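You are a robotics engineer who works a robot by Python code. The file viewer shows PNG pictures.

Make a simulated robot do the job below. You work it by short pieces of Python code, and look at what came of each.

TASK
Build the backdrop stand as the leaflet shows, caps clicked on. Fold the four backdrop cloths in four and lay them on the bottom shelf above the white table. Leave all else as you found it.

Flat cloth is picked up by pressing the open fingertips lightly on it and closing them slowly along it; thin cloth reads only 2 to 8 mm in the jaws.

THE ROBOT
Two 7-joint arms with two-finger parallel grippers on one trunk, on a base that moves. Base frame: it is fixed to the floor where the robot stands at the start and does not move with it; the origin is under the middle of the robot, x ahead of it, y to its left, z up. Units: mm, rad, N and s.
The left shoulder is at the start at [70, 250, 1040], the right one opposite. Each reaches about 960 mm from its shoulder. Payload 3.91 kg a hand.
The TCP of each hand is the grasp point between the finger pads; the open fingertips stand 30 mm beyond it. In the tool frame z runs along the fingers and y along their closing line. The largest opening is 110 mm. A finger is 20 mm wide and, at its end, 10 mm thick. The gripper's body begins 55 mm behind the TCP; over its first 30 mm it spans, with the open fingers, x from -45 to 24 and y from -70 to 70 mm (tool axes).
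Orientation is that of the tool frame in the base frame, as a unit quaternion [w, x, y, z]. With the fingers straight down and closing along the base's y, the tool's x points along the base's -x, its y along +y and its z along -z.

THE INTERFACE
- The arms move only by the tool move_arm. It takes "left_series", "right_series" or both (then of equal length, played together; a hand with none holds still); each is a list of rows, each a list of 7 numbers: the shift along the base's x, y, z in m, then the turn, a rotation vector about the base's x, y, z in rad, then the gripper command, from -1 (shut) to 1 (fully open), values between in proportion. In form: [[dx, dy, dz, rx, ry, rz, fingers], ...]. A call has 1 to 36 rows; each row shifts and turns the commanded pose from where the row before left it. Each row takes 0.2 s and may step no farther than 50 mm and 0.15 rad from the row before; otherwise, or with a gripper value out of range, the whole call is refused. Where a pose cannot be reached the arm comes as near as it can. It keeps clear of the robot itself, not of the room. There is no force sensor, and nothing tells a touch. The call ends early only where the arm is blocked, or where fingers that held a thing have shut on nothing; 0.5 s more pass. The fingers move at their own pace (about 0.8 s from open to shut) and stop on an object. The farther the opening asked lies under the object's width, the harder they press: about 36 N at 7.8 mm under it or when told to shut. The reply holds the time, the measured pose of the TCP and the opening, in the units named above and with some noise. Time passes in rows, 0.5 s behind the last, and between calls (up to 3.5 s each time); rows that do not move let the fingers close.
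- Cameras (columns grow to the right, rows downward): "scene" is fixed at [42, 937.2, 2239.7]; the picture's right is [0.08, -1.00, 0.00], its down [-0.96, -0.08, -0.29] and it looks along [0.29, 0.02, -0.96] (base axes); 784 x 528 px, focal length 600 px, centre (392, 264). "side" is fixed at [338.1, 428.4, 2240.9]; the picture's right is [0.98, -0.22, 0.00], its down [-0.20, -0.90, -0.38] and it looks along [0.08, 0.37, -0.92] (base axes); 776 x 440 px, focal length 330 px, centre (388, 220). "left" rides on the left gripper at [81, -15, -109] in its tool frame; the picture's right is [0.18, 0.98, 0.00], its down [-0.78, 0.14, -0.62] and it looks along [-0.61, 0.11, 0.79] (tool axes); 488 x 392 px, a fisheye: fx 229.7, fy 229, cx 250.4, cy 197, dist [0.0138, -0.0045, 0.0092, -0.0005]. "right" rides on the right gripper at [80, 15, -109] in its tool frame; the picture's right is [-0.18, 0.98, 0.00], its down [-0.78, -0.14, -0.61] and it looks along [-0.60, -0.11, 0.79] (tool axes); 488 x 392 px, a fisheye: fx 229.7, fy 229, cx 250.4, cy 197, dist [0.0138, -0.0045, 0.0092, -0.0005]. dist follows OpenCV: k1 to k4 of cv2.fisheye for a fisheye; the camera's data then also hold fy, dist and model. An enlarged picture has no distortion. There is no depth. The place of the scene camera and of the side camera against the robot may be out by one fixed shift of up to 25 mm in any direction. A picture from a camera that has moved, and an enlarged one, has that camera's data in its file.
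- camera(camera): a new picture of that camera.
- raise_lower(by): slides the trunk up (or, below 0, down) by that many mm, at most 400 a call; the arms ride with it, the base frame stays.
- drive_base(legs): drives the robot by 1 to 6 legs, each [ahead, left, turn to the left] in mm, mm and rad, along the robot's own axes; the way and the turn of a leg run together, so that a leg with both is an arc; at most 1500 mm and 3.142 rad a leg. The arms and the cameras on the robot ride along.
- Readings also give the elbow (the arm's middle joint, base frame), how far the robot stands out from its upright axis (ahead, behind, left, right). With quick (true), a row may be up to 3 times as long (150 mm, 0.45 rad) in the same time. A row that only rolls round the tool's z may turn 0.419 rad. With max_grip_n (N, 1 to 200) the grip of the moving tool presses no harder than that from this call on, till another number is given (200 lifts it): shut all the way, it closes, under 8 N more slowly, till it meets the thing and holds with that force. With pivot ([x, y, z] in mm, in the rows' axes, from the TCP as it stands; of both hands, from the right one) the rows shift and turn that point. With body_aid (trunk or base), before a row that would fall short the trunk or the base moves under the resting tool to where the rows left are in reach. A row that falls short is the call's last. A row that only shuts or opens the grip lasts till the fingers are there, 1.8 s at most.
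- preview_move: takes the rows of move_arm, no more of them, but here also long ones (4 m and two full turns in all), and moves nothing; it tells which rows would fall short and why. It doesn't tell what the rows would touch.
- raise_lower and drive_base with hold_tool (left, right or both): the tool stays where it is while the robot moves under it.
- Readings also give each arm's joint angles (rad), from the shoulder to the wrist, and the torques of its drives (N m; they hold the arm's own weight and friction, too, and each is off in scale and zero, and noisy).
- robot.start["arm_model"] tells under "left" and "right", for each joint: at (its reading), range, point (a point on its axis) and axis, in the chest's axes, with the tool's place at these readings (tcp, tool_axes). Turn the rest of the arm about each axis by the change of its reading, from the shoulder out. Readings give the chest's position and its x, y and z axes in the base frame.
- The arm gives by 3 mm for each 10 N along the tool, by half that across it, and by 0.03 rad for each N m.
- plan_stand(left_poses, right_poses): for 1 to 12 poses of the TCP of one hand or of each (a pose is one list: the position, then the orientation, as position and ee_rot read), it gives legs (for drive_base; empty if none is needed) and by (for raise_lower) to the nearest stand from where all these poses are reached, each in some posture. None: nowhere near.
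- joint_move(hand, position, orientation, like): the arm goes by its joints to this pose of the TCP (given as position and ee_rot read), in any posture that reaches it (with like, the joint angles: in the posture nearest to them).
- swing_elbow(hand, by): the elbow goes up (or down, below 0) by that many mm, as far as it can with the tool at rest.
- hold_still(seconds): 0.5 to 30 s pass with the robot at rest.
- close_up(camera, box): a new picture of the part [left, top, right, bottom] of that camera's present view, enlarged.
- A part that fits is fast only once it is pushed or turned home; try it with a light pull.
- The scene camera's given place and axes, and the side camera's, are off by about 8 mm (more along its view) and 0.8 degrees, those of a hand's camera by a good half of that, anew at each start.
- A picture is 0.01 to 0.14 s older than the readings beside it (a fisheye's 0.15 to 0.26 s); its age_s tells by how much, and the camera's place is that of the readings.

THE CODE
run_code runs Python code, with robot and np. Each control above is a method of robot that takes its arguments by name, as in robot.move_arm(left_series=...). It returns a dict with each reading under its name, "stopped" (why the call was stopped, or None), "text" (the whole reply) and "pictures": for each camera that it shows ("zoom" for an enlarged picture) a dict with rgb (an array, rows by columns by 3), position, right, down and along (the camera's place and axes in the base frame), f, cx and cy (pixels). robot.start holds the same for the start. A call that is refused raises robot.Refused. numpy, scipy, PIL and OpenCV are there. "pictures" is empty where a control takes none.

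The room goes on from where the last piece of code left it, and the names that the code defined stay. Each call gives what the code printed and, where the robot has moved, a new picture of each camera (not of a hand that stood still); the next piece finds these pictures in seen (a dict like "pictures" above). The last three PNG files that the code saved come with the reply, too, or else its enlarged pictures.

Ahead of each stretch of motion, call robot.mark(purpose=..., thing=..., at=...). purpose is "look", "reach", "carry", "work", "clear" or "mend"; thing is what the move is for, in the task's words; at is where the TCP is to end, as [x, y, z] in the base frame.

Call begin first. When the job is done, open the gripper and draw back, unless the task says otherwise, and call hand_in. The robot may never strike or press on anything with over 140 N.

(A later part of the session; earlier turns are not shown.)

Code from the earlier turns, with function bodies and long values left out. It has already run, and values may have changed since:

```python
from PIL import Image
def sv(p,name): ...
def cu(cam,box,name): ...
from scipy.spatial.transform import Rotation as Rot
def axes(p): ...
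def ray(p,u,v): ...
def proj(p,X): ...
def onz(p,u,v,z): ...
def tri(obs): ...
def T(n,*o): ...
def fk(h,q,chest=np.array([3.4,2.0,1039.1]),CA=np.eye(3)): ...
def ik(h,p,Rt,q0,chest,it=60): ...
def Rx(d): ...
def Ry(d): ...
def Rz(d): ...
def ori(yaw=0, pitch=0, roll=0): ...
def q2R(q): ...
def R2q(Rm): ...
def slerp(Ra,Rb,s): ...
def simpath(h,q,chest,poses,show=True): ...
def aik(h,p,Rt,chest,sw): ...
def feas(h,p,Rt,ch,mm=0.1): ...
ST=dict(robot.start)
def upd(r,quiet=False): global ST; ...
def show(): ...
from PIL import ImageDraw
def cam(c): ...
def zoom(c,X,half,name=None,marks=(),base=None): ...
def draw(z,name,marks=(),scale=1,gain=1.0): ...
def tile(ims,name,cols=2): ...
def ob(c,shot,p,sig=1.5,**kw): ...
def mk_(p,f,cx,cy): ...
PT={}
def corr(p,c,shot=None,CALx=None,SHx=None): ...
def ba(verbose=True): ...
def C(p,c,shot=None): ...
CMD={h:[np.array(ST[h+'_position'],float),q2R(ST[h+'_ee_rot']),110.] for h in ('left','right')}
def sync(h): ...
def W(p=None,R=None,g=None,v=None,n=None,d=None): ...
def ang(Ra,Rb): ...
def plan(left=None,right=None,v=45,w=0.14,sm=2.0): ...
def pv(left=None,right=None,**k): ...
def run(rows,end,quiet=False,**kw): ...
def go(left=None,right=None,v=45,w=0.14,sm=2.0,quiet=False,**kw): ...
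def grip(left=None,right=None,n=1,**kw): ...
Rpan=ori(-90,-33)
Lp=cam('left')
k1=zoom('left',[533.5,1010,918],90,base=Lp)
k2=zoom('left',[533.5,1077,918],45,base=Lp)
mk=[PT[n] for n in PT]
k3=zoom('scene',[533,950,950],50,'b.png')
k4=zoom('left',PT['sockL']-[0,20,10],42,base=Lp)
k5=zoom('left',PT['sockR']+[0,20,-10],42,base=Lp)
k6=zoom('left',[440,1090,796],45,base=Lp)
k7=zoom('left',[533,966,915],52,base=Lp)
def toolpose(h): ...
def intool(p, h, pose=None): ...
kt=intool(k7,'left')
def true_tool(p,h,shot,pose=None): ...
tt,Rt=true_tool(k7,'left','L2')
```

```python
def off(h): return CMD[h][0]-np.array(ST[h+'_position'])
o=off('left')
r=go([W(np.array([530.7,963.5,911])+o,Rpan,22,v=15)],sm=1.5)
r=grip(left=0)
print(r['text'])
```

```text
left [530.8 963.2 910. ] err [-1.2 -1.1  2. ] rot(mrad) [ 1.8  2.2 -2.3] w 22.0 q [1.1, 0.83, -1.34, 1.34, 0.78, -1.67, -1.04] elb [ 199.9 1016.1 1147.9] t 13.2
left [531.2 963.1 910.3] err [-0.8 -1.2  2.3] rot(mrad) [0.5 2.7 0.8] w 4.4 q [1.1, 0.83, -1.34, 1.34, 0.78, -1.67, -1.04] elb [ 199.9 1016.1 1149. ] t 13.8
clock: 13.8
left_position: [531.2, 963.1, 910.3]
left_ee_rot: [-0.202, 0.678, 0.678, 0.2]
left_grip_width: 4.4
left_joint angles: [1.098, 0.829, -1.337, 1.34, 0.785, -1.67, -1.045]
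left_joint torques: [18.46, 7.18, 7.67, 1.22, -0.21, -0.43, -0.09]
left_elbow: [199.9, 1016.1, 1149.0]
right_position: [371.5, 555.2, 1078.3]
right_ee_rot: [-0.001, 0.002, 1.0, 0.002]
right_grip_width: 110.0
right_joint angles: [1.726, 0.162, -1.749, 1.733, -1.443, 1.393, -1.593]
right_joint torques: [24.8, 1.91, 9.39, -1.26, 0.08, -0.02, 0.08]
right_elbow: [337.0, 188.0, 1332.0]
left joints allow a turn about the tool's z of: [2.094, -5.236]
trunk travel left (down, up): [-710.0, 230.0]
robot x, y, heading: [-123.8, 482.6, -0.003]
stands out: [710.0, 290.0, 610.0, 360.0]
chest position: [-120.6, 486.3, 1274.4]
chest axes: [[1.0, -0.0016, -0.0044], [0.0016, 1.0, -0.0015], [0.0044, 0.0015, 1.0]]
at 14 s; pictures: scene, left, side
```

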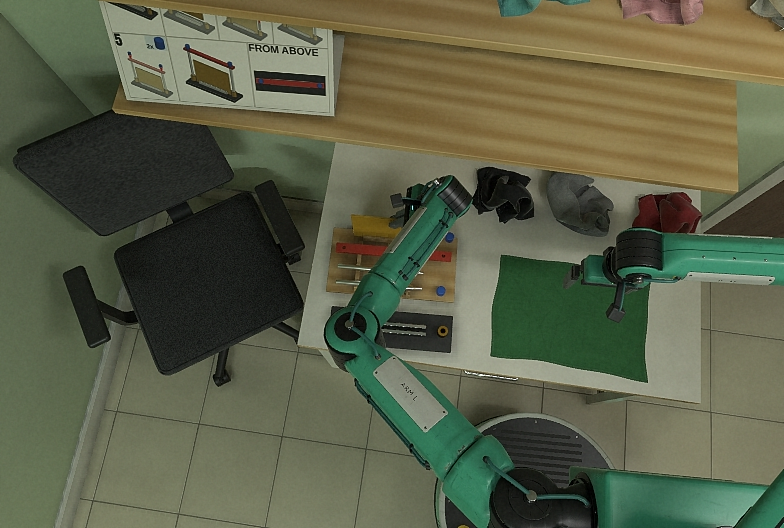

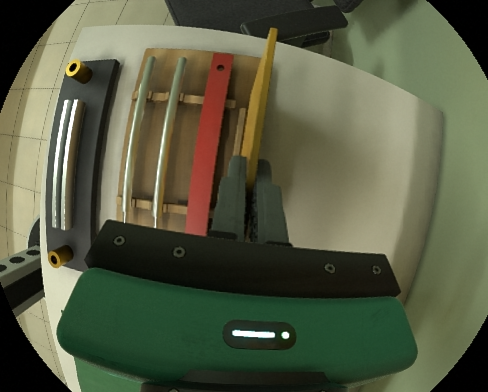

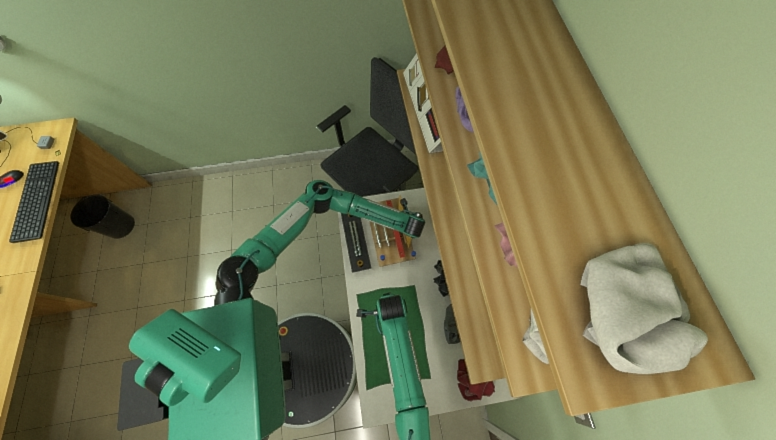

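```python
CMD['left'][0]=np.array([531.0,963.2,910.1])
robot.mark(purpose='carry',thing='backdrop panel',at=[297,954,916])
wp=[W([531,963.2,943],v=18),W([505,962,958],v=35),W([320,954,958]),W([297,954,954],v=25),W([297,954,942],v=14)]
pv(wp,sm=1.2)
r=go(wp,sm=1.2)
Lp=cam('left')
k1=zoom('left',[296,1050,805],45,base=Lp); k2=zoom('left',[296,1060,900],60,base=Lp)
tile([draw(C(k,'left'),None,[PT[n] for n in ('sockL','slotN_L','slotF_L')],gain=1.3) for k in (k1,k2)],'a.png')
k3=zoom('side',[296,960,830],37,'b.png'); k4=zoom('scene',[296,960,830],50,'c.png')
```

```text
rows 10 every row is in reach
left [297.5 954.3 942.3] err [0.5 0.3 0.3] rot(mrad) [ 5.3  2.2 -2.3] w 4.4 q [0.92, 1.28, -1.35, 2.14, 0.83, -1.78, -0.69] elb [  52.  1112.9 1197.9] t 16.2
at 16 s; pictures: scene, left, side, a.png, b.png, c.png
```

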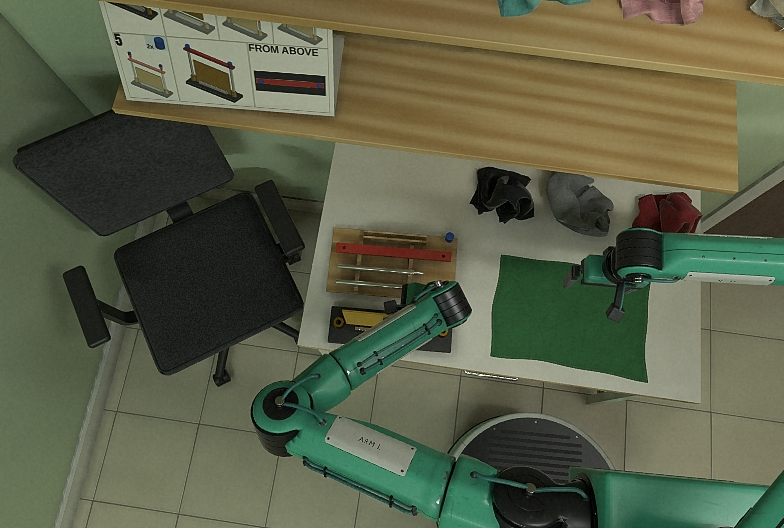

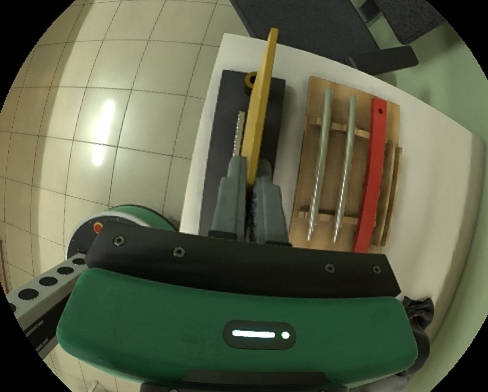

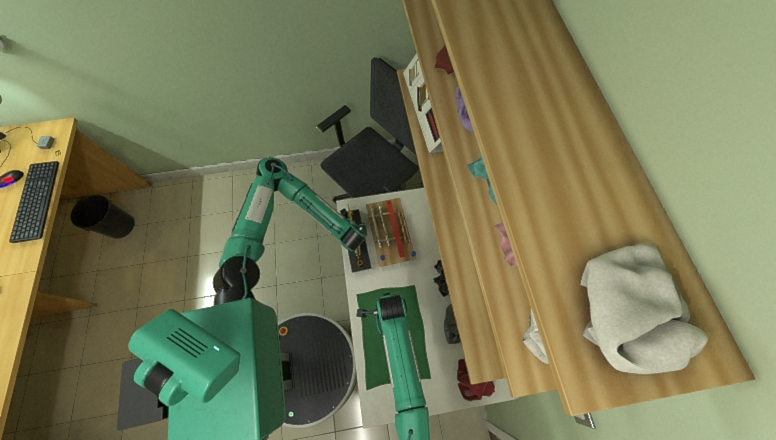

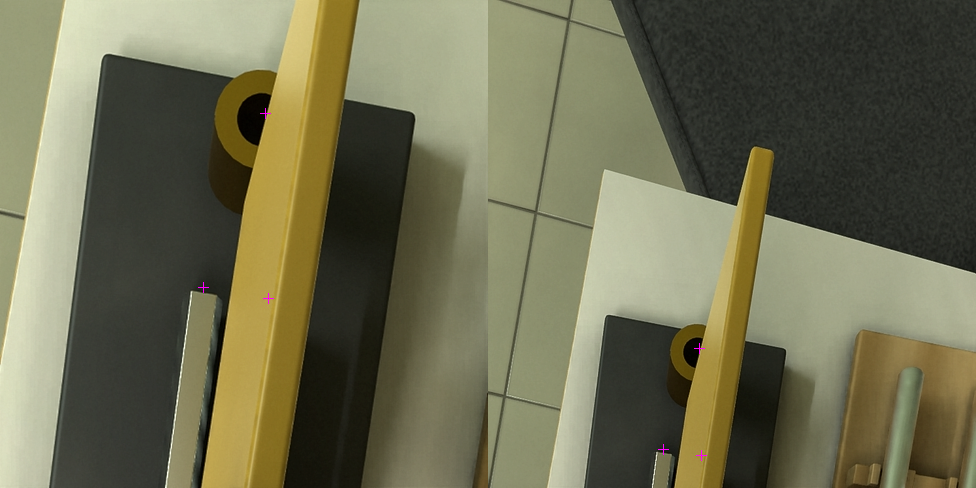

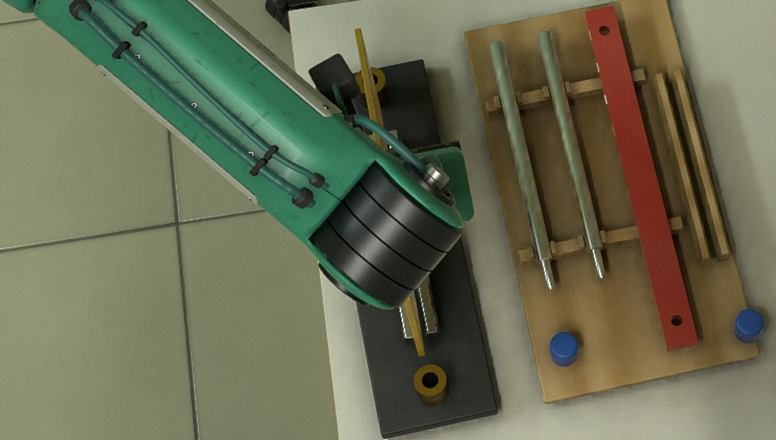

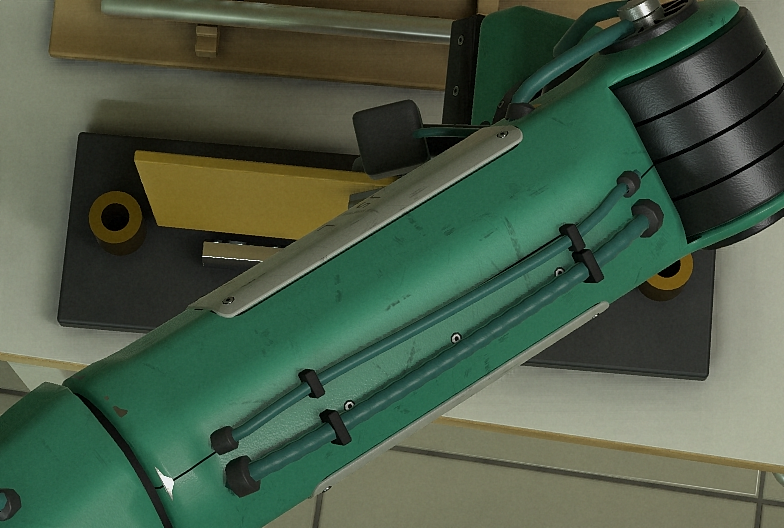

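```python
ob('left','L3',k1,sockL=(261,119),baseNL=(103,54),baseFL=(415,112))
ob('scene',None,k4,sockL=(115,217),baseNL=(57,321),baseFL=(79,132))
ob('side',None,k3,sockR=(430,380),holeL=(604,30),holeR=(677,320),capN=(564,346),capF=(748,323))
ba(False)
print('BL',tri([(C(k1,'left','L3'),252,163),(C(k4,'scene'),156,225)]))
print('TL',tri([(C(k2,'left','L3'),274,148),(C(k4,'scene'),134,152),(C(k3,'side'),358,29)]))
for z in (806,810,814): print('BR',onz(C(k3,'side'),421.5,356,z))
print('rail ends',onz(C(k3,'side'),408,338,801.5),onz(C(k3,'side'),431,334,801.5))
for n in ('sockL','sockR','slotN_L','slotF_L','slotN_R','slotF_R'): print(n,PT[n])
```

```text
BL (array([ 292.2, 1065.5,  832.9]), [2.1, 2.1])
TL (array([ 297.9, 1066.4,  947.9]), [0.7, 0.7, 0.4])
BR [293.4 857.9 806. ]
BR [293.6 856.7 810. ]
BR [293.7 855.5 814. ]
rail ends [285.9 875.3 801.5] [303.5 874.6 801.5]
sockL [ 295.8 1085.   814.4]
sockR [296.3 835.9 814.4]
slotN_L [ 286.9 1044.8  801.6]
slotF_L [ 304.1 1044.8  801.9]
slotN_R [287.8 875.9 801.2]
slotF_R [304.7 875.8 800.9]
at 16 s; pictures: none, as the robot has not moved
```

```python
tq0=np.array(ST['left_joint torques'])
r=go([W([297.6,953.3,936],v=8),W([297.6,953.3,914],v=9)],sm=1.0)
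print(np.array(ST['left_joint torques'])-tq0)
k3=zoom('side',[296,960,830],37,'b.png'); k4=zoom('scene',[296,1000,830],44,'c.png')
```

```text
left [297.1 954.  916.1] err [-0.5  0.7  2.1] rot(mrad) [ 4.9 -5.3  2.9] w 4.4 q [0.88, 1.26, -1.37, 2.1, 0.78, -1.74, -0.66] elb [  55.2 1108.9 1188.1] t 17.7
[-1.  -1.6 -1.8 -0.2  0.5  0.3 -0.2]
at 18 s; pictures: scene, left, side, b.png, c.png
```

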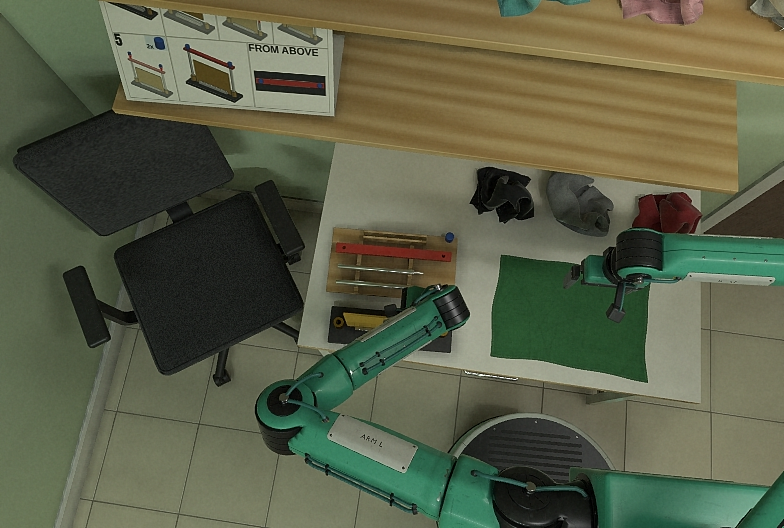

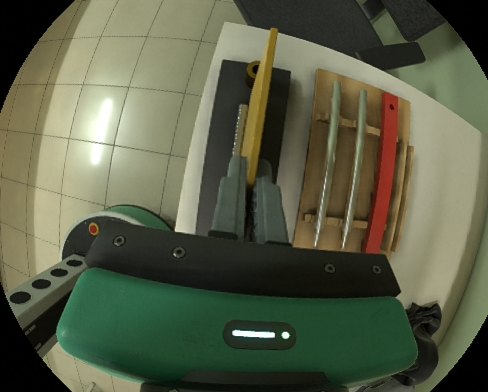

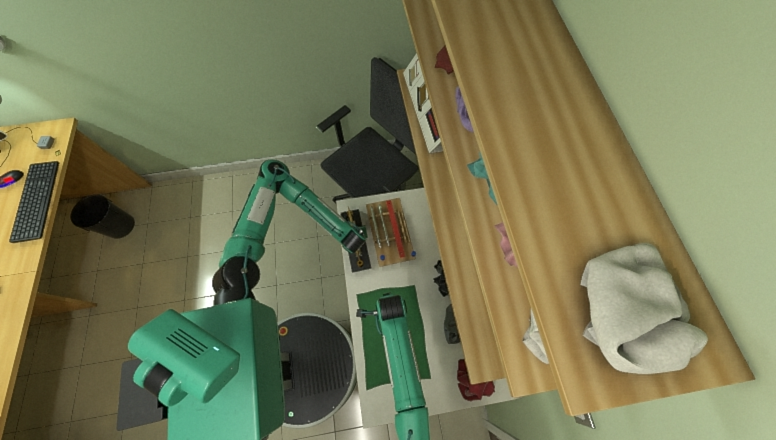

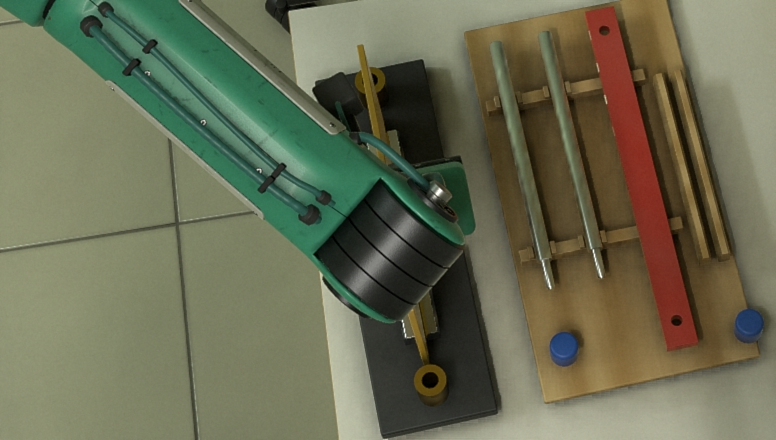

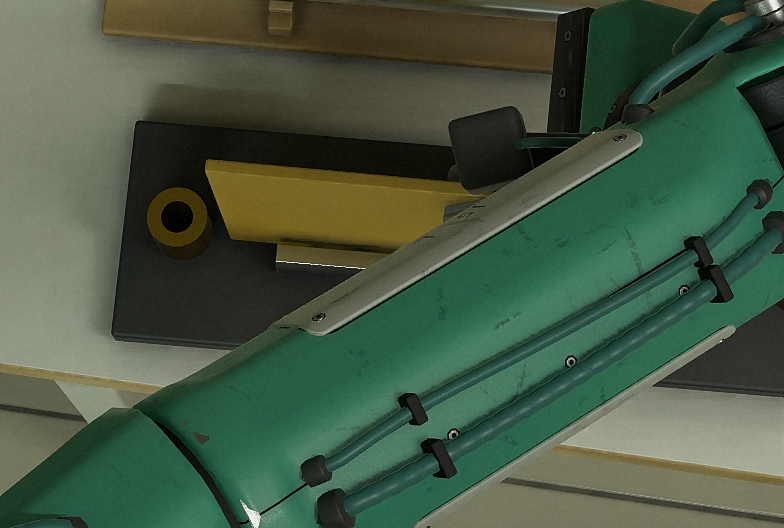

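```python
print('TL',tri([(C(k4,'scene'),206,162),(C(k3,'side'),360,45)]))
robot.mark(purpose='clear',thing='backdrop panel',at=[297,928,957])
r=grip(left=26)
Rrod=ori(-90,-45)
robot.mark(purpose='reach',thing='first post',at=[401,939,806])
wp=[W([297.6,926,962],v=25),W([392,912,948],ori(-90,-39)),W([401,912,833],Rrod,27,v=38)]
pv(wp,sm=1.4)
r=go(wp,sm=1.4)
Lp=cam('left'); poseL=toolpose('left')
k1=zoom('left',[401,965,800],50,base=Lp); k2=zoom('left',[420,1080,800],50,base=Lp)
tile([draw(C(k,'left'),None,[PT[n] for n in ('rodN_end','rodF_end','holeL')]+[[400.5,950,794.5],[400.5,1000,794.5]],gain=1.2) for k in (k1,k2)],'a.png')
```

```text
TL (array([ 296.7, 1065.3,  922.8]), [0.3, 0.3])
left [297.3 953.8 914.2] err [-0.3  0.5  0.2] rot(mrad) [ 3.2 -0.8  2.7] w 26.4 q [0.88, 1.26, -1.37, 2.1, 0.78, -1.74, -0.66] elb [  56.  1109.1 1188. ] t 18.2
rows 9 every row is in reach
left [400.8 912.  833.9] err [-0.2  0.   0.9] rot(mrad) [-3.1 -0.8 -1.8] w 26.4 q [0.92, 0.87, -1.5, 1.67, 0.61, -1.82, -0.67] elb [ 162.9 1027.9 1112.1] t 20.5
at 20 s; pictures: scene, left, side, a.png
```

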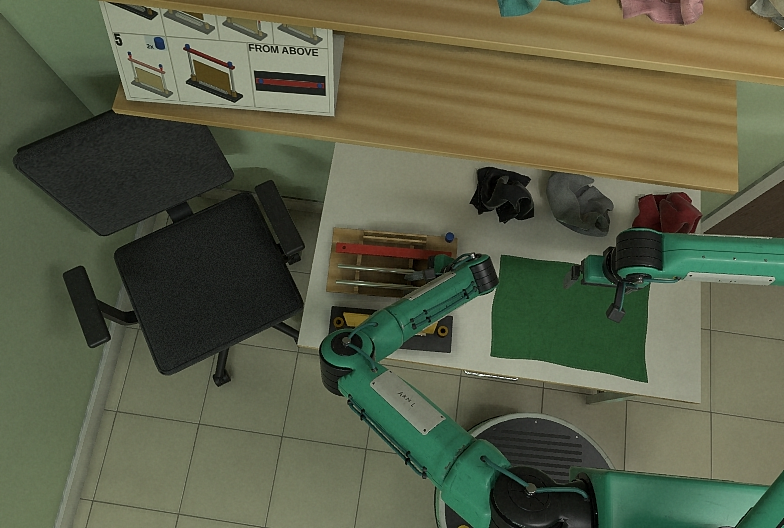

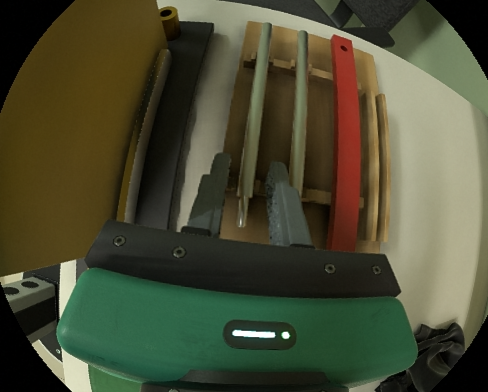

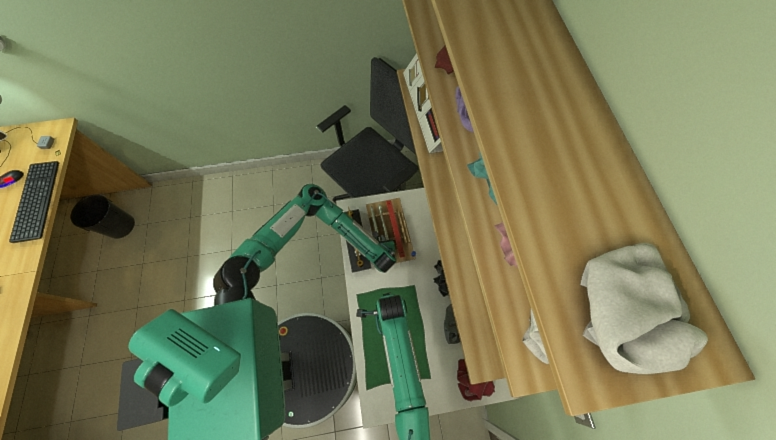

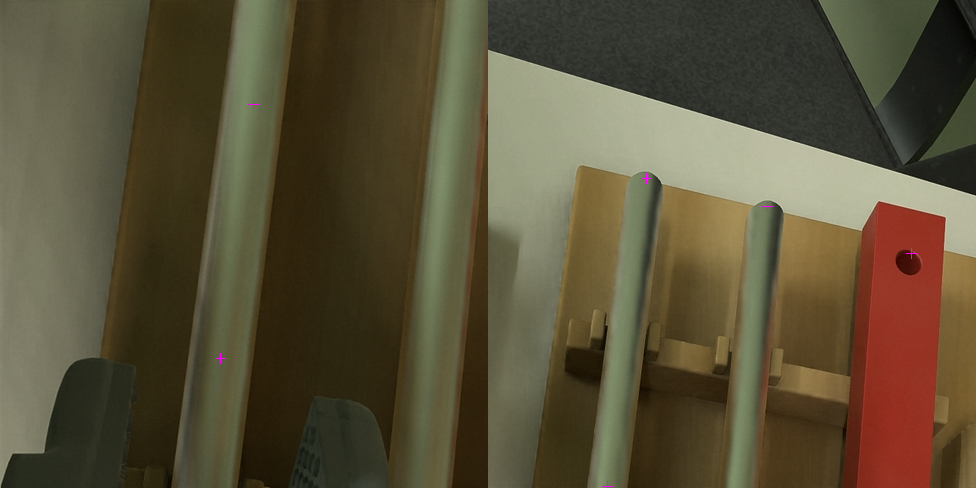

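```python
kk=C(k1,'left')
a,b=onz(kk,189,358,795),onz(kk,250,364,795); print(a,b,np.linalg.norm(a-b))
ob('left','L4',k2,holeL=(420,262),barNL=(390,202),barFL=(457,217))
ba(False)
tt,Rt=true_tool(k1,'left','L4',poseL); print(tt,poseL[0],PT['rodN_sh'],PT['rodF_sh'])
r=go([W([401,938.5,806],Rrod,24,v=16)],sm=1.2)
r=grip(left=0)
Lp=cam('left'); poseL=toolpose('left')
k1=zoom('left',[401,1080,800],42,base=Lp); k2=zoom('left',[401,950,800],50,base=Lp)
tile([draw(C(k,'left'),None,gain=1.2) for k in (k1,k2)],'a.png')
```

```text
[394.8 949.  795. ] [406.  949.7 795. ] 11.223866916943676
[400.6 912.8 834.9] [400.8 912.  833.9] [400.1 915.3 793.5] [439.6 915.4 794.2]
left [401.1 939.2 806.7] err [0.1 0.7 0.7] rot(mrad) [ 2.7  2.4 -2.1] w 23.4 q [0.9, 0.88, -1.51, 1.6, 0.58, -1.74, -0.69] elb [ 155.9 1031.  1106.9] t 21.8
left [401.1 939.1 806.4] err [0.1 0.6 0.4] rot(mrad) [5.8 4.5 0.3] w 10.5 q [0.9, 0.88, -1.51, 1.6, 0.58, -1.74, -0.69] elb [ 156. 1030. 1107.] t 22.3
at 22 s; pictures: scene, left, side, a.png
```

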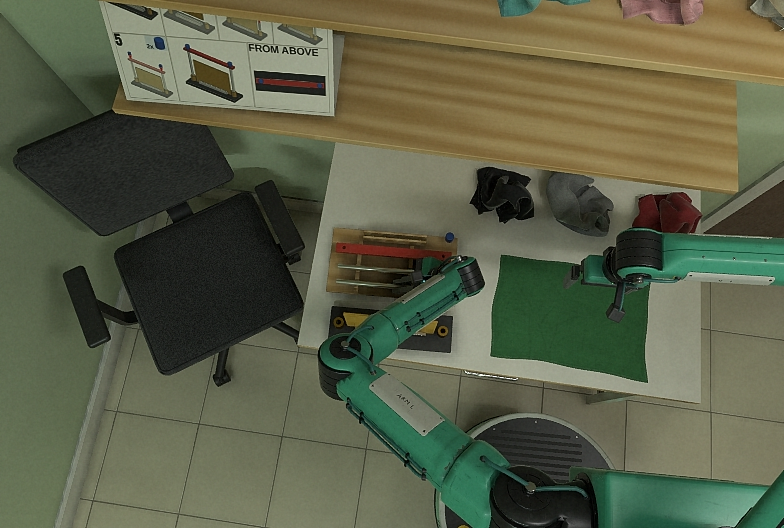

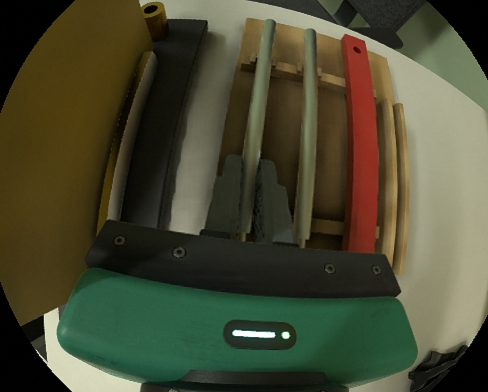

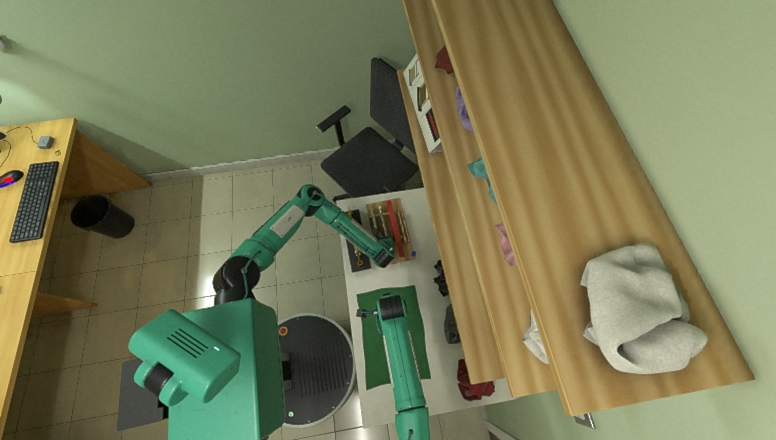

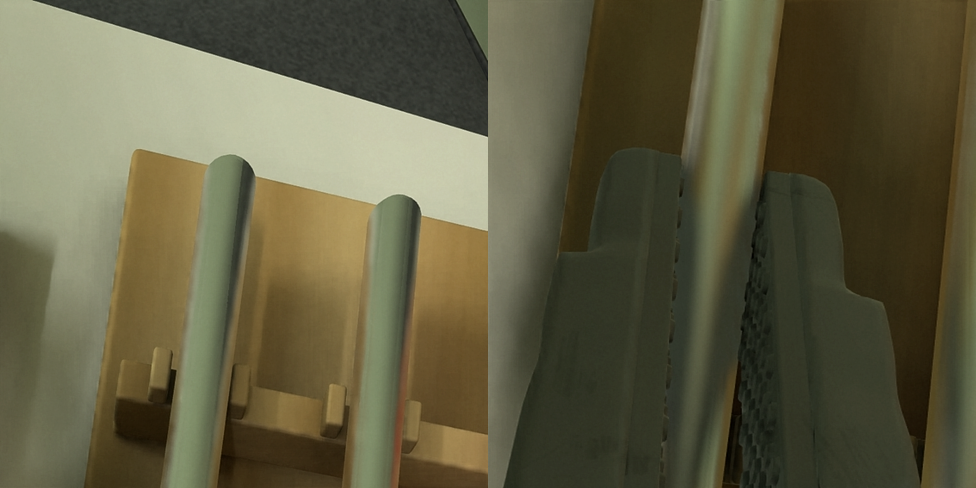

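```python
ob('left','L5',k1,0.0001) if False else None
t5,R5=poseL; tt=t5+np.array([-0.2,0.8,1.0])
rodB=R5.T@(np.array([400.2,1105,794.2])-tt); rodA=R5.T@np.array([0,-1.,0]); print(rodB,np.round(rodA,3))
kt=intool(k1,'left',poseL); print(proj(kt,rodB), proj(intool(k2,'left',poseL),[rodB+rodA*s for s in (110,130)]))
def handpts(w=110):
    P_=[]
    for s in(-1,1):
        for z in np.arange(-55,31,8.5):
            hw=7 if z>20 else 10; th=10 if z>10 else 18
            for x in(-hw,hw):
                for y in (w/2,w/2+th): P_.append((x,s*y,z))
    for z in (-55,-70,-85,-100,-120):
        for x in np.linspace(-45,24,5):
            for y in np.linspace(-70,70,9): P_.append((x,y,z))
    for z in(-135,-160,-190,-215):
        for a in np.arange(0,6.28,.5): P_.append((50*np.cos(a),50*np.sin(a),z))
    return np.array(P_,float)
def campts(h):
    c=np.array([81,-15 if h=='left' else 15,-109.]); return c+np.array([[x,y,z] for x in(-15,30) for y in (-22,22) for z in(-35,12)])
def boxd(X,lo,hi):
    d=np.maximum(np.array(lo)-X,X-np.array(hi)); return np.where((d<0).all(1),d.max(1),np.linalg.norm(np.maximum(d,0),axis=1)).min()
def shelfd(X,z0,z1):
    Y=X.copy(); Y[:,0]-=0.058*(Y[:,1]-310); return boxd(Y,[557,290,z0],[900,1560,z1])
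OB={'panel':([293,856,783],[300,1066,923]),'base':([252,811,768],[341,1111,783]),'sockL':([284,1073,783],[308,1097,814.5]),'sockR':([284,824,783],[308,848,814.5]),'tray':([378,810,768],[550,1130,776]),'bar':([476,825,776],[499,1115,800]),'table':([190,160,700],[850,1185,768]),'rodF':([434,890,788],[446,1105,800])}
def check(h,rows,held=None,sw=75,skip=()):
    p,Rm=CMD[h][0].copy(),CMD[h][1].copy(); best={}
    for i,x in enumerate(rows[h]):
        for s in (0.5,1):
            pp=p+np.array(x[:3])*1000*s; RR=Rot.from_rotvec(np.array(x[3:6])*s).as_matrix()@Rm
            parts={'hand':np.r_[handpts((x[6]+1)*55),campts(h)]@RR.T+pp}
            if held is not None: parts['held']=held@RR.T+pp
            so=aik(h,pp,RR,ST['chest position'],sw)
            rad={'hand':0,'held':0,'arm':48}
            if so: E=so[0][1]; parts['arm']=np.linspace(E,pp-190*RR[:,2],15)
            for k,X in parts.items():
                ds={n:boxd(X,*b) for n,b in OB.items() if n not in skip}; ds['shelf1']=shelfd(X,1140,1156); ds['shelf2']=shelfd(X,1480,1496)
                for n,d in ds.items():
                    d-=rad[k]
                    if d<best.get((k,n),(40,))[0]: best[(k,n)]=(round(float(d),1),i)
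        p,Rm=pp,RR
    print(h,len(rows[h]),'rows',best)
def rodpose(B,b,a):
    Rm=Rz(a)@Rx(-90*b)@R5; return np.array(B,float)-Rm@rodB,Rm
rodpts=np.array([rodB+rodA*s for s in np.linspace(0,214,30)])
B0=t5+R5@rodB
wp=[W(*rodpose(B0+[0,0,25],0,0),v=20)]+[W(*rodpose(B,b,a)) for B,b,a in (([395,1105,850],0.15,3),([380,1108,858],0.4,15),([355,1108,860],0.65,35),([325,1102,856],0.87,55),([300,1090,846],1,65))]+[W(*rodpose([295.8,1084.5,820],1,65),v=14)]
rows,end=plan(wp,sm=1.4); check('left',rows,rodpts); pv(wp,sm=1.4); print(end['left'][0])
```

```text
[106.7  -0.6 126.7] [-0.7 -0.  -0.7]
[229.9 178.7] [[263.5 -22. ]
 [247.1 107. ]]
left 19 rows {('hand', 'panel'): (31.0, 0), ('hand', 'base'): (33.7, 0), ('hand', 'sockR'): (27.9, 0), ('hand', 'tray'): (7.5, 0), ('hand', 'bar'): (17.3, 0), ('hand', 'table'): (15.5, 0), ('hand', 'rodF'): (15.0, 0), ('held', 'tray'): (19.6, 0), ('held', 'table'): (27.6, 0), ('held', 'rodF'): (33.6, 0), ('arm', 'panel'): (4.6, 0), ('held', 'panel'): (18.5, 18), ('held', 'sockL'): (5.5, 18), ('held', 'base'): (37.0, 18)}
rows 19 every row is in reach
[ 284.1 1090.7  985.1]
at 22 s; pictures: scene, side
```

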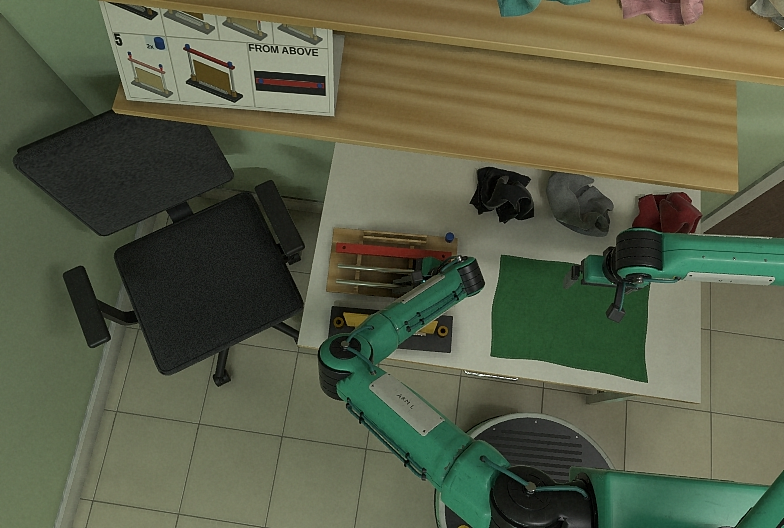

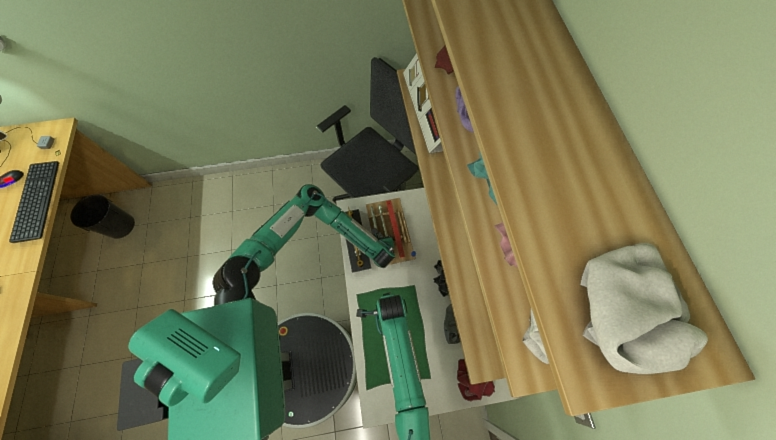

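```python
robot.mark(purpose='carry',thing='first post',at=[284,1091,948])
r=run(rows,end)
Lp=cam('left'); poseL=toolpose('left')
k1=zoom('left',PT['sockL'],42,base=Lp); k2=zoom('left',PT['sockL']+[0,0,100],80,base=Lp)
mk=[PT['sockL'],poseL[0]+poseL[1]@rodB,poseL[0]+poseL[1]@(rodB+100*rodA)]
tile([draw(C(k,'left'),None,mk,gain=1.2) for k in (k1,k2)],'a.png')
k3=zoom('side',[296,1050,880],37,'b.png'); k4=zoom('scene',[296,1085,860],44,'c.png')
```

```text
left [ 284.  1091.8  986.2] err [-0.1  1.1  1.1] rot(mrad) [-2.2  2.2 -2.8] w 10.5 q [0.99, 1.89, -1.59, 1.87, 2.51, -0.4, -1.24] elb [-144.9 1121.1 1333. ] t 26.4
at 26 s; pictures: scene, left, side, a.png, b.png, c.png
```

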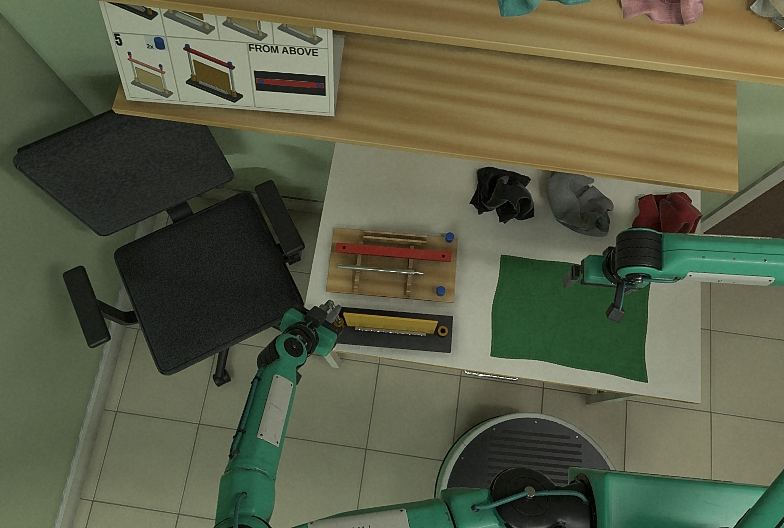

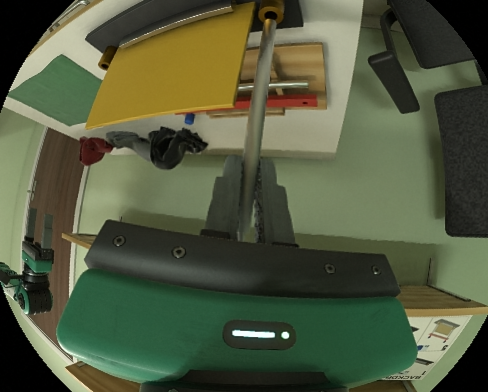

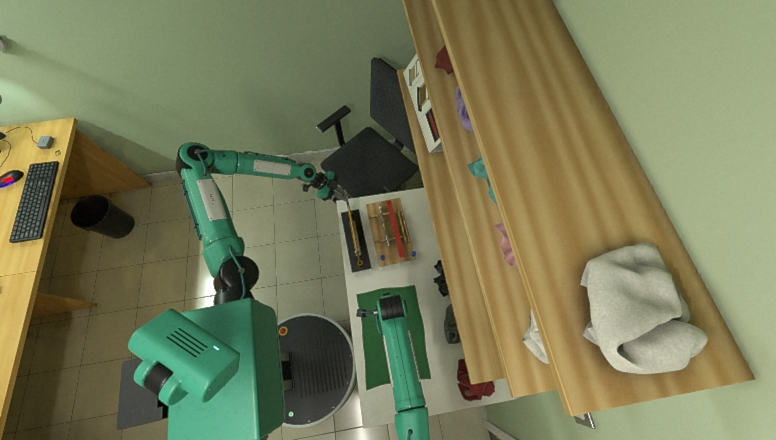

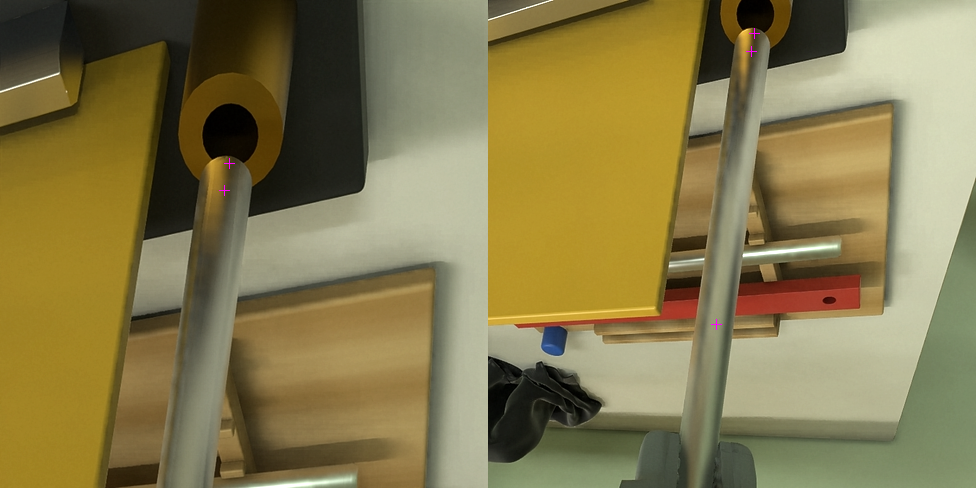

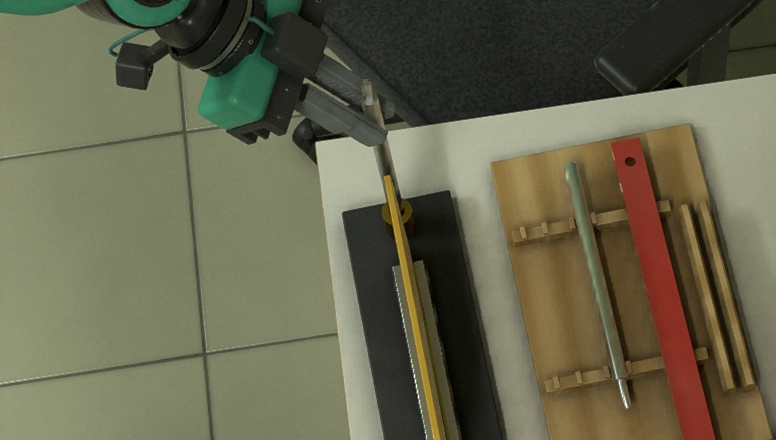

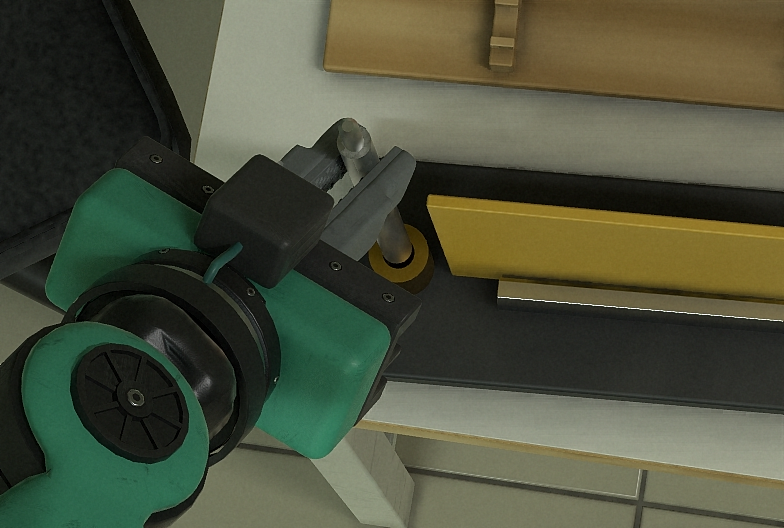

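```python
def crop(z,X,half,scale,gain=1.3,marks=()):
    u,v=proj(z,X) if len(X)==3 else X; u0,v0=int(round(u-half)),int(round(v-half))
    a=np.clip(np.asarray(z['rgb']).astype(float)*gain,0,255).astype(np.uint8)
    im=Image.fromarray(a).crop((u0,v0,u0+2*half,v0+2*half)).resize((2*half*scale,2*half*scale),Image.BICUBIC)
    d=ImageDraw.Draw(im)
    for k in range((u0//10+1)*10,u0+2*half,10):
        d.line([(k-u0)*scale,0,(k-u0)*scale,5],fill=(255,255,0)); 
        if k%20==0: d.text(((k-u0)*scale-8,6),str(k),fill=(255,255,0))
    for k in range((v0//10+1)*10,v0+2*half,10):
        d.line([0,(k-v0)*scale,5,(k-v0)*scale],fill=(255,255,0))
        if k%20==0: d.text((7,(k-v0)*scale-5),str(k),fill=(255,255,0))
    for m in marks:
        uv=np.atleast_2d(proj(z,m))
        for u,v in uv: x,y=(u-u0)*scale,(v-v0)*scale; d.ellipse([x-1,y-1,x+1,y+1],fill=(255,0,255))
    return im
def circ(c,r,n=(0,0,1),k=24):
    n=np.array(n,float); n/=np.linalg.norm(n); a=np.cross(n,[1,0,0] if abs(n[0])<.9 else [0,1,0]); a/=np.linalg.norm(a); b=np.cross(n,a)
    t=np.linspace(0,2*np.pi,k,endpoint=False); return np.array(c)+r*(np.outer(np.cos(t),a)+np.outer(np.sin(t),b))
tile([crop(k4,(399,250),50,5,1.8),crop(k3,(397,205),50,5,1.8),crop(k1,(228,150),83,3)],'a.png',3)
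lz=robot.close_up(camera='left',box=[370,290,488,392])['pictures']['zoom']
Image.fromarray(np.asarray(lz['rgb']).astype(np.uint8)).rotate(180).resize((976,976),Image.BICUBIC).save('b.png')
```

```text
at 26 s; pictures: a.png, b.png
```

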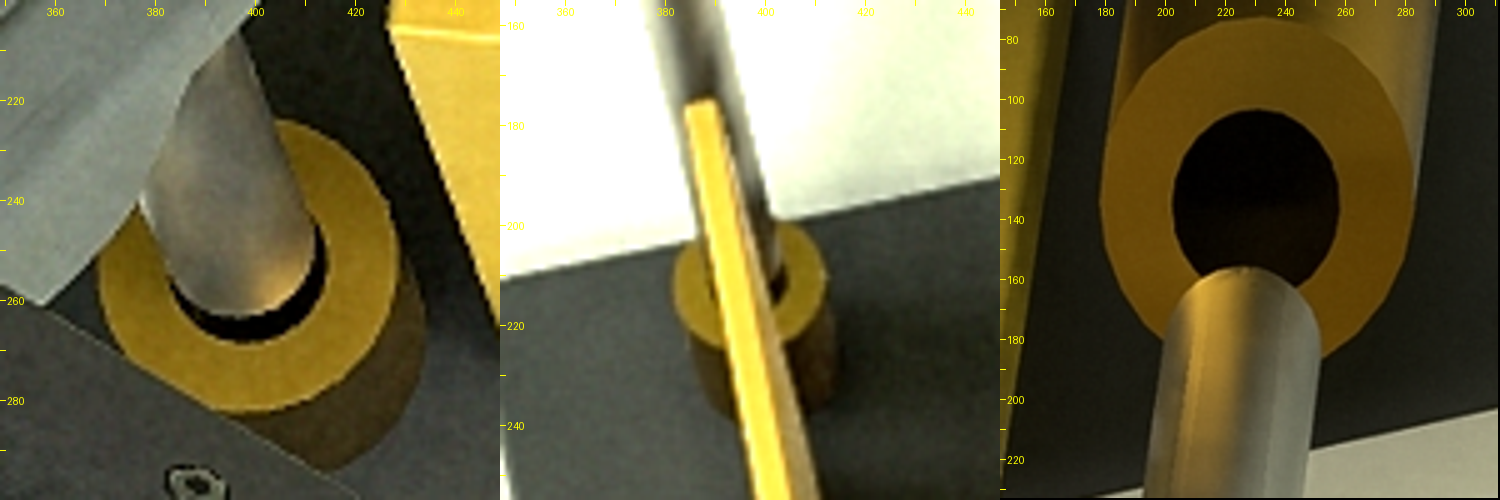

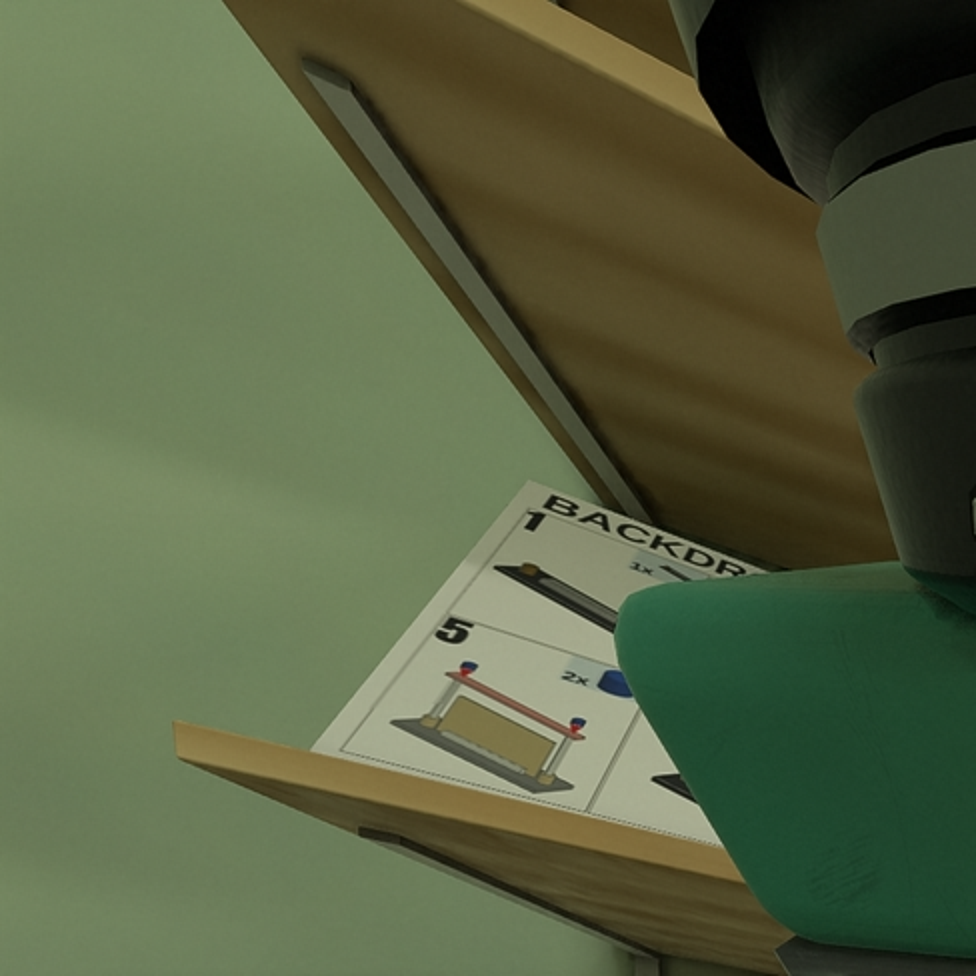

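```python
def rel(X,views):
    # views: (pic, ref uv of X, uv of the thing) -> thing - X
    o=[]
    for p,ref,uv in views:
        e=proj(p,X)-np.array(ref); o.append((p,uv[0]+e[0],uv[1]+e[1]))
    Y,res=tri(o); return Y-X,res
ob('left','L6',k1,sockL=(230.2,133.5),baseFL=(364,190))
ob('left','L6',k2,holeL=(341,300))
ob('scene',None,k4,sockL=(398.8,252.8))
ob('side',None,k3,sockL=(397.2,211.5))
ba()
d,res=rel(PT['sockL'],[(C(k1,'left','L6'),(230.2,133.5),(225.5,184.1)),(C(k4,'scene'),(398.8,252.8),(397.2,248.8))]); print(d,res)
tt,Rt=true_tool(k1,'left','L6',poseL); print(tt-poseL[0], tt+Rt@rodB-PT['sockL'], np.round(Rt@rodA,4))
print('pin tip',tri([(C(k4,'scene'),349,124),(C(k3,'side'),366.5,82)]),PT['sockL'])
```

```text
rms 0.48927201697609557
scene [-3.  10.8 13.8 -3.2  1.4 -8.2]
side [-1.8 -0.   9.9  0.2 -4.  -2.3]
left [ 1.4 -1.1 -0.1 -0.1 -4.5  0.2]
right [-3.5 -3.3  2.1 -1.4 -3.  -6. ]
L0 [-0.3 -0.4  0.4 -0.4  0.2 -0.5]
L1 [-0.1 -0.2 -1.1  1.  -0.4 -2.1]
L2 [ 0.6 -0.6  0.6 -0.5 -0.4  2.2]
L3 [ 0.2 -0.2 -0.2  0.5 -0.7  0.4]
L4 [-0.1 -0.6 -0.7  0.7  0.  -0. ]
L6 [ 0.4  1.7  1.  -1.4  0.3  0.1]
R0 [-0.4 -1.   0.8  0.2 -1.5 -2.1]
R1 [-1.  -0.3  0.1 -0.6  0.7  0.6]
[-0.5  0.  13.6] [0.7, 0.7]
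[1.4 0.3 1.6] [ 1.2 -0.1 11.5] [0. 0. 1.]
pin tip (array([ 298. , 1084.9, 1031.6]), [0.6, 0.6]) [ 295.6 1085.5  811.2]
at 26 s; pictures: none, as the robot has not moved
```

```python
r=go([W(d=[0.2,0.2,-9.5],v=6)],sm=0.5)
Lp=cam('left'); poseL=toolpose('left')
k1=zoom('left',PT['sockL'],42,base=Lp); k4=zoom('scene',[296,1085,860],44)
tile([crop(k4,(399,250),50,5,1.8),crop(k1,(228,150),83,3)],'a.png',2)
```

```text
left [ 284.3 1091.6  976. ] err [-0.   0.7  0.4] rot(mrad) [-0.   3.6 -2.2] w 10.5 q [1.0, 1.88, -1.62, 1.86, 2.52, -0.39, -1.26] elb [-141.  1121.9 1327.1] t 27.5
at 28 s; pictures: scene, left, side, a.png
```

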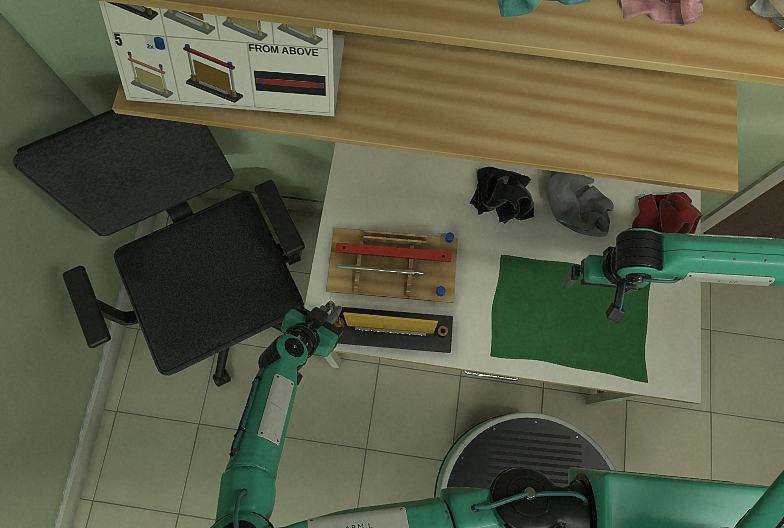

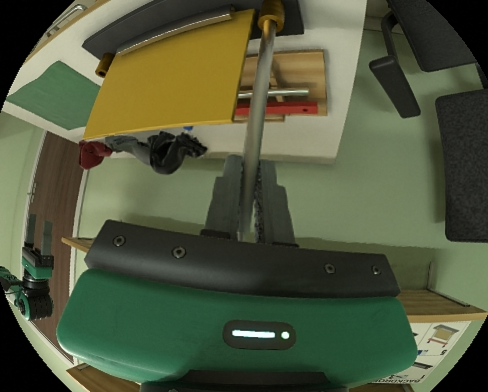

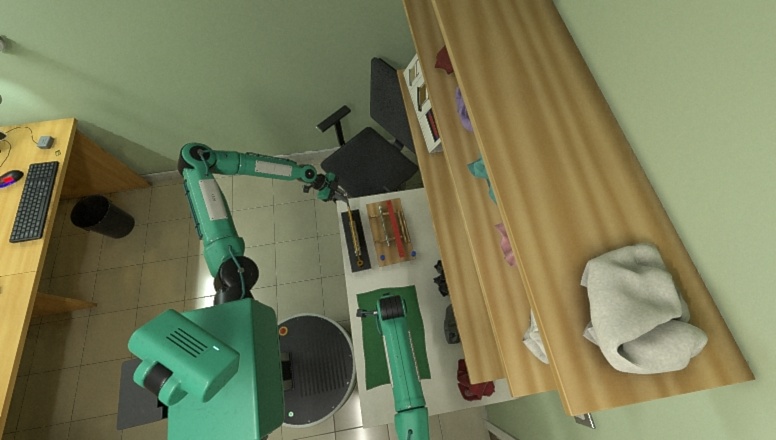

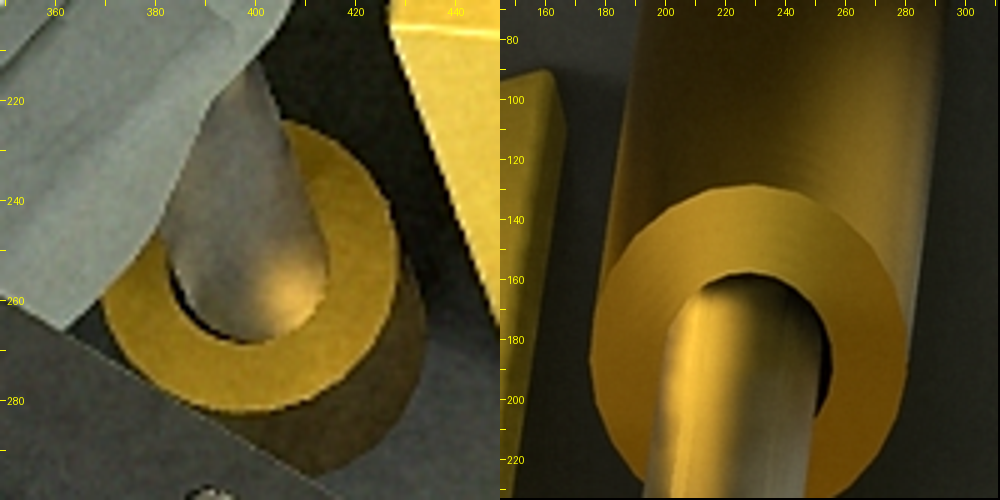

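```python
tq0=np.array(ST['left_joint torques'])
r=go([W(d=[0.3,0.5,-0.5],n=1),W(d=[0,0,-6],v=5),W(d=[0,0,-26],v=10)],sm=0.7)
print(np.array(ST['left_joint torques'])-tq0)
Lp=cam('left'); poseL=toolpose('left')
k1=zoom('left',PT['sockL'],60,base=Lp); k4=zoom('scene',[296,1085,860],44); k3=zoom('side',[296,1050,880],37)
tile([crop(k4,(380,210),100,2,1.8),draw(k1,None)],'a.png',2)
```

```text
left [ 284.2 1091.9  947. ] err [-0.4  0.5  3.9] rot(mrad) [-1.4 -2.5 -2.1] w 10.5 q [1.07, 1.83, -1.74, 1.82, 2.6, -0.36, -1.37] elb [-130. 1126. 1311.] t 29.3
[-1.4 -4.1 -3.   0.3 -0.3 -0.3 -0. ]
at 29 s; pictures: scene, left, side, a.png
```

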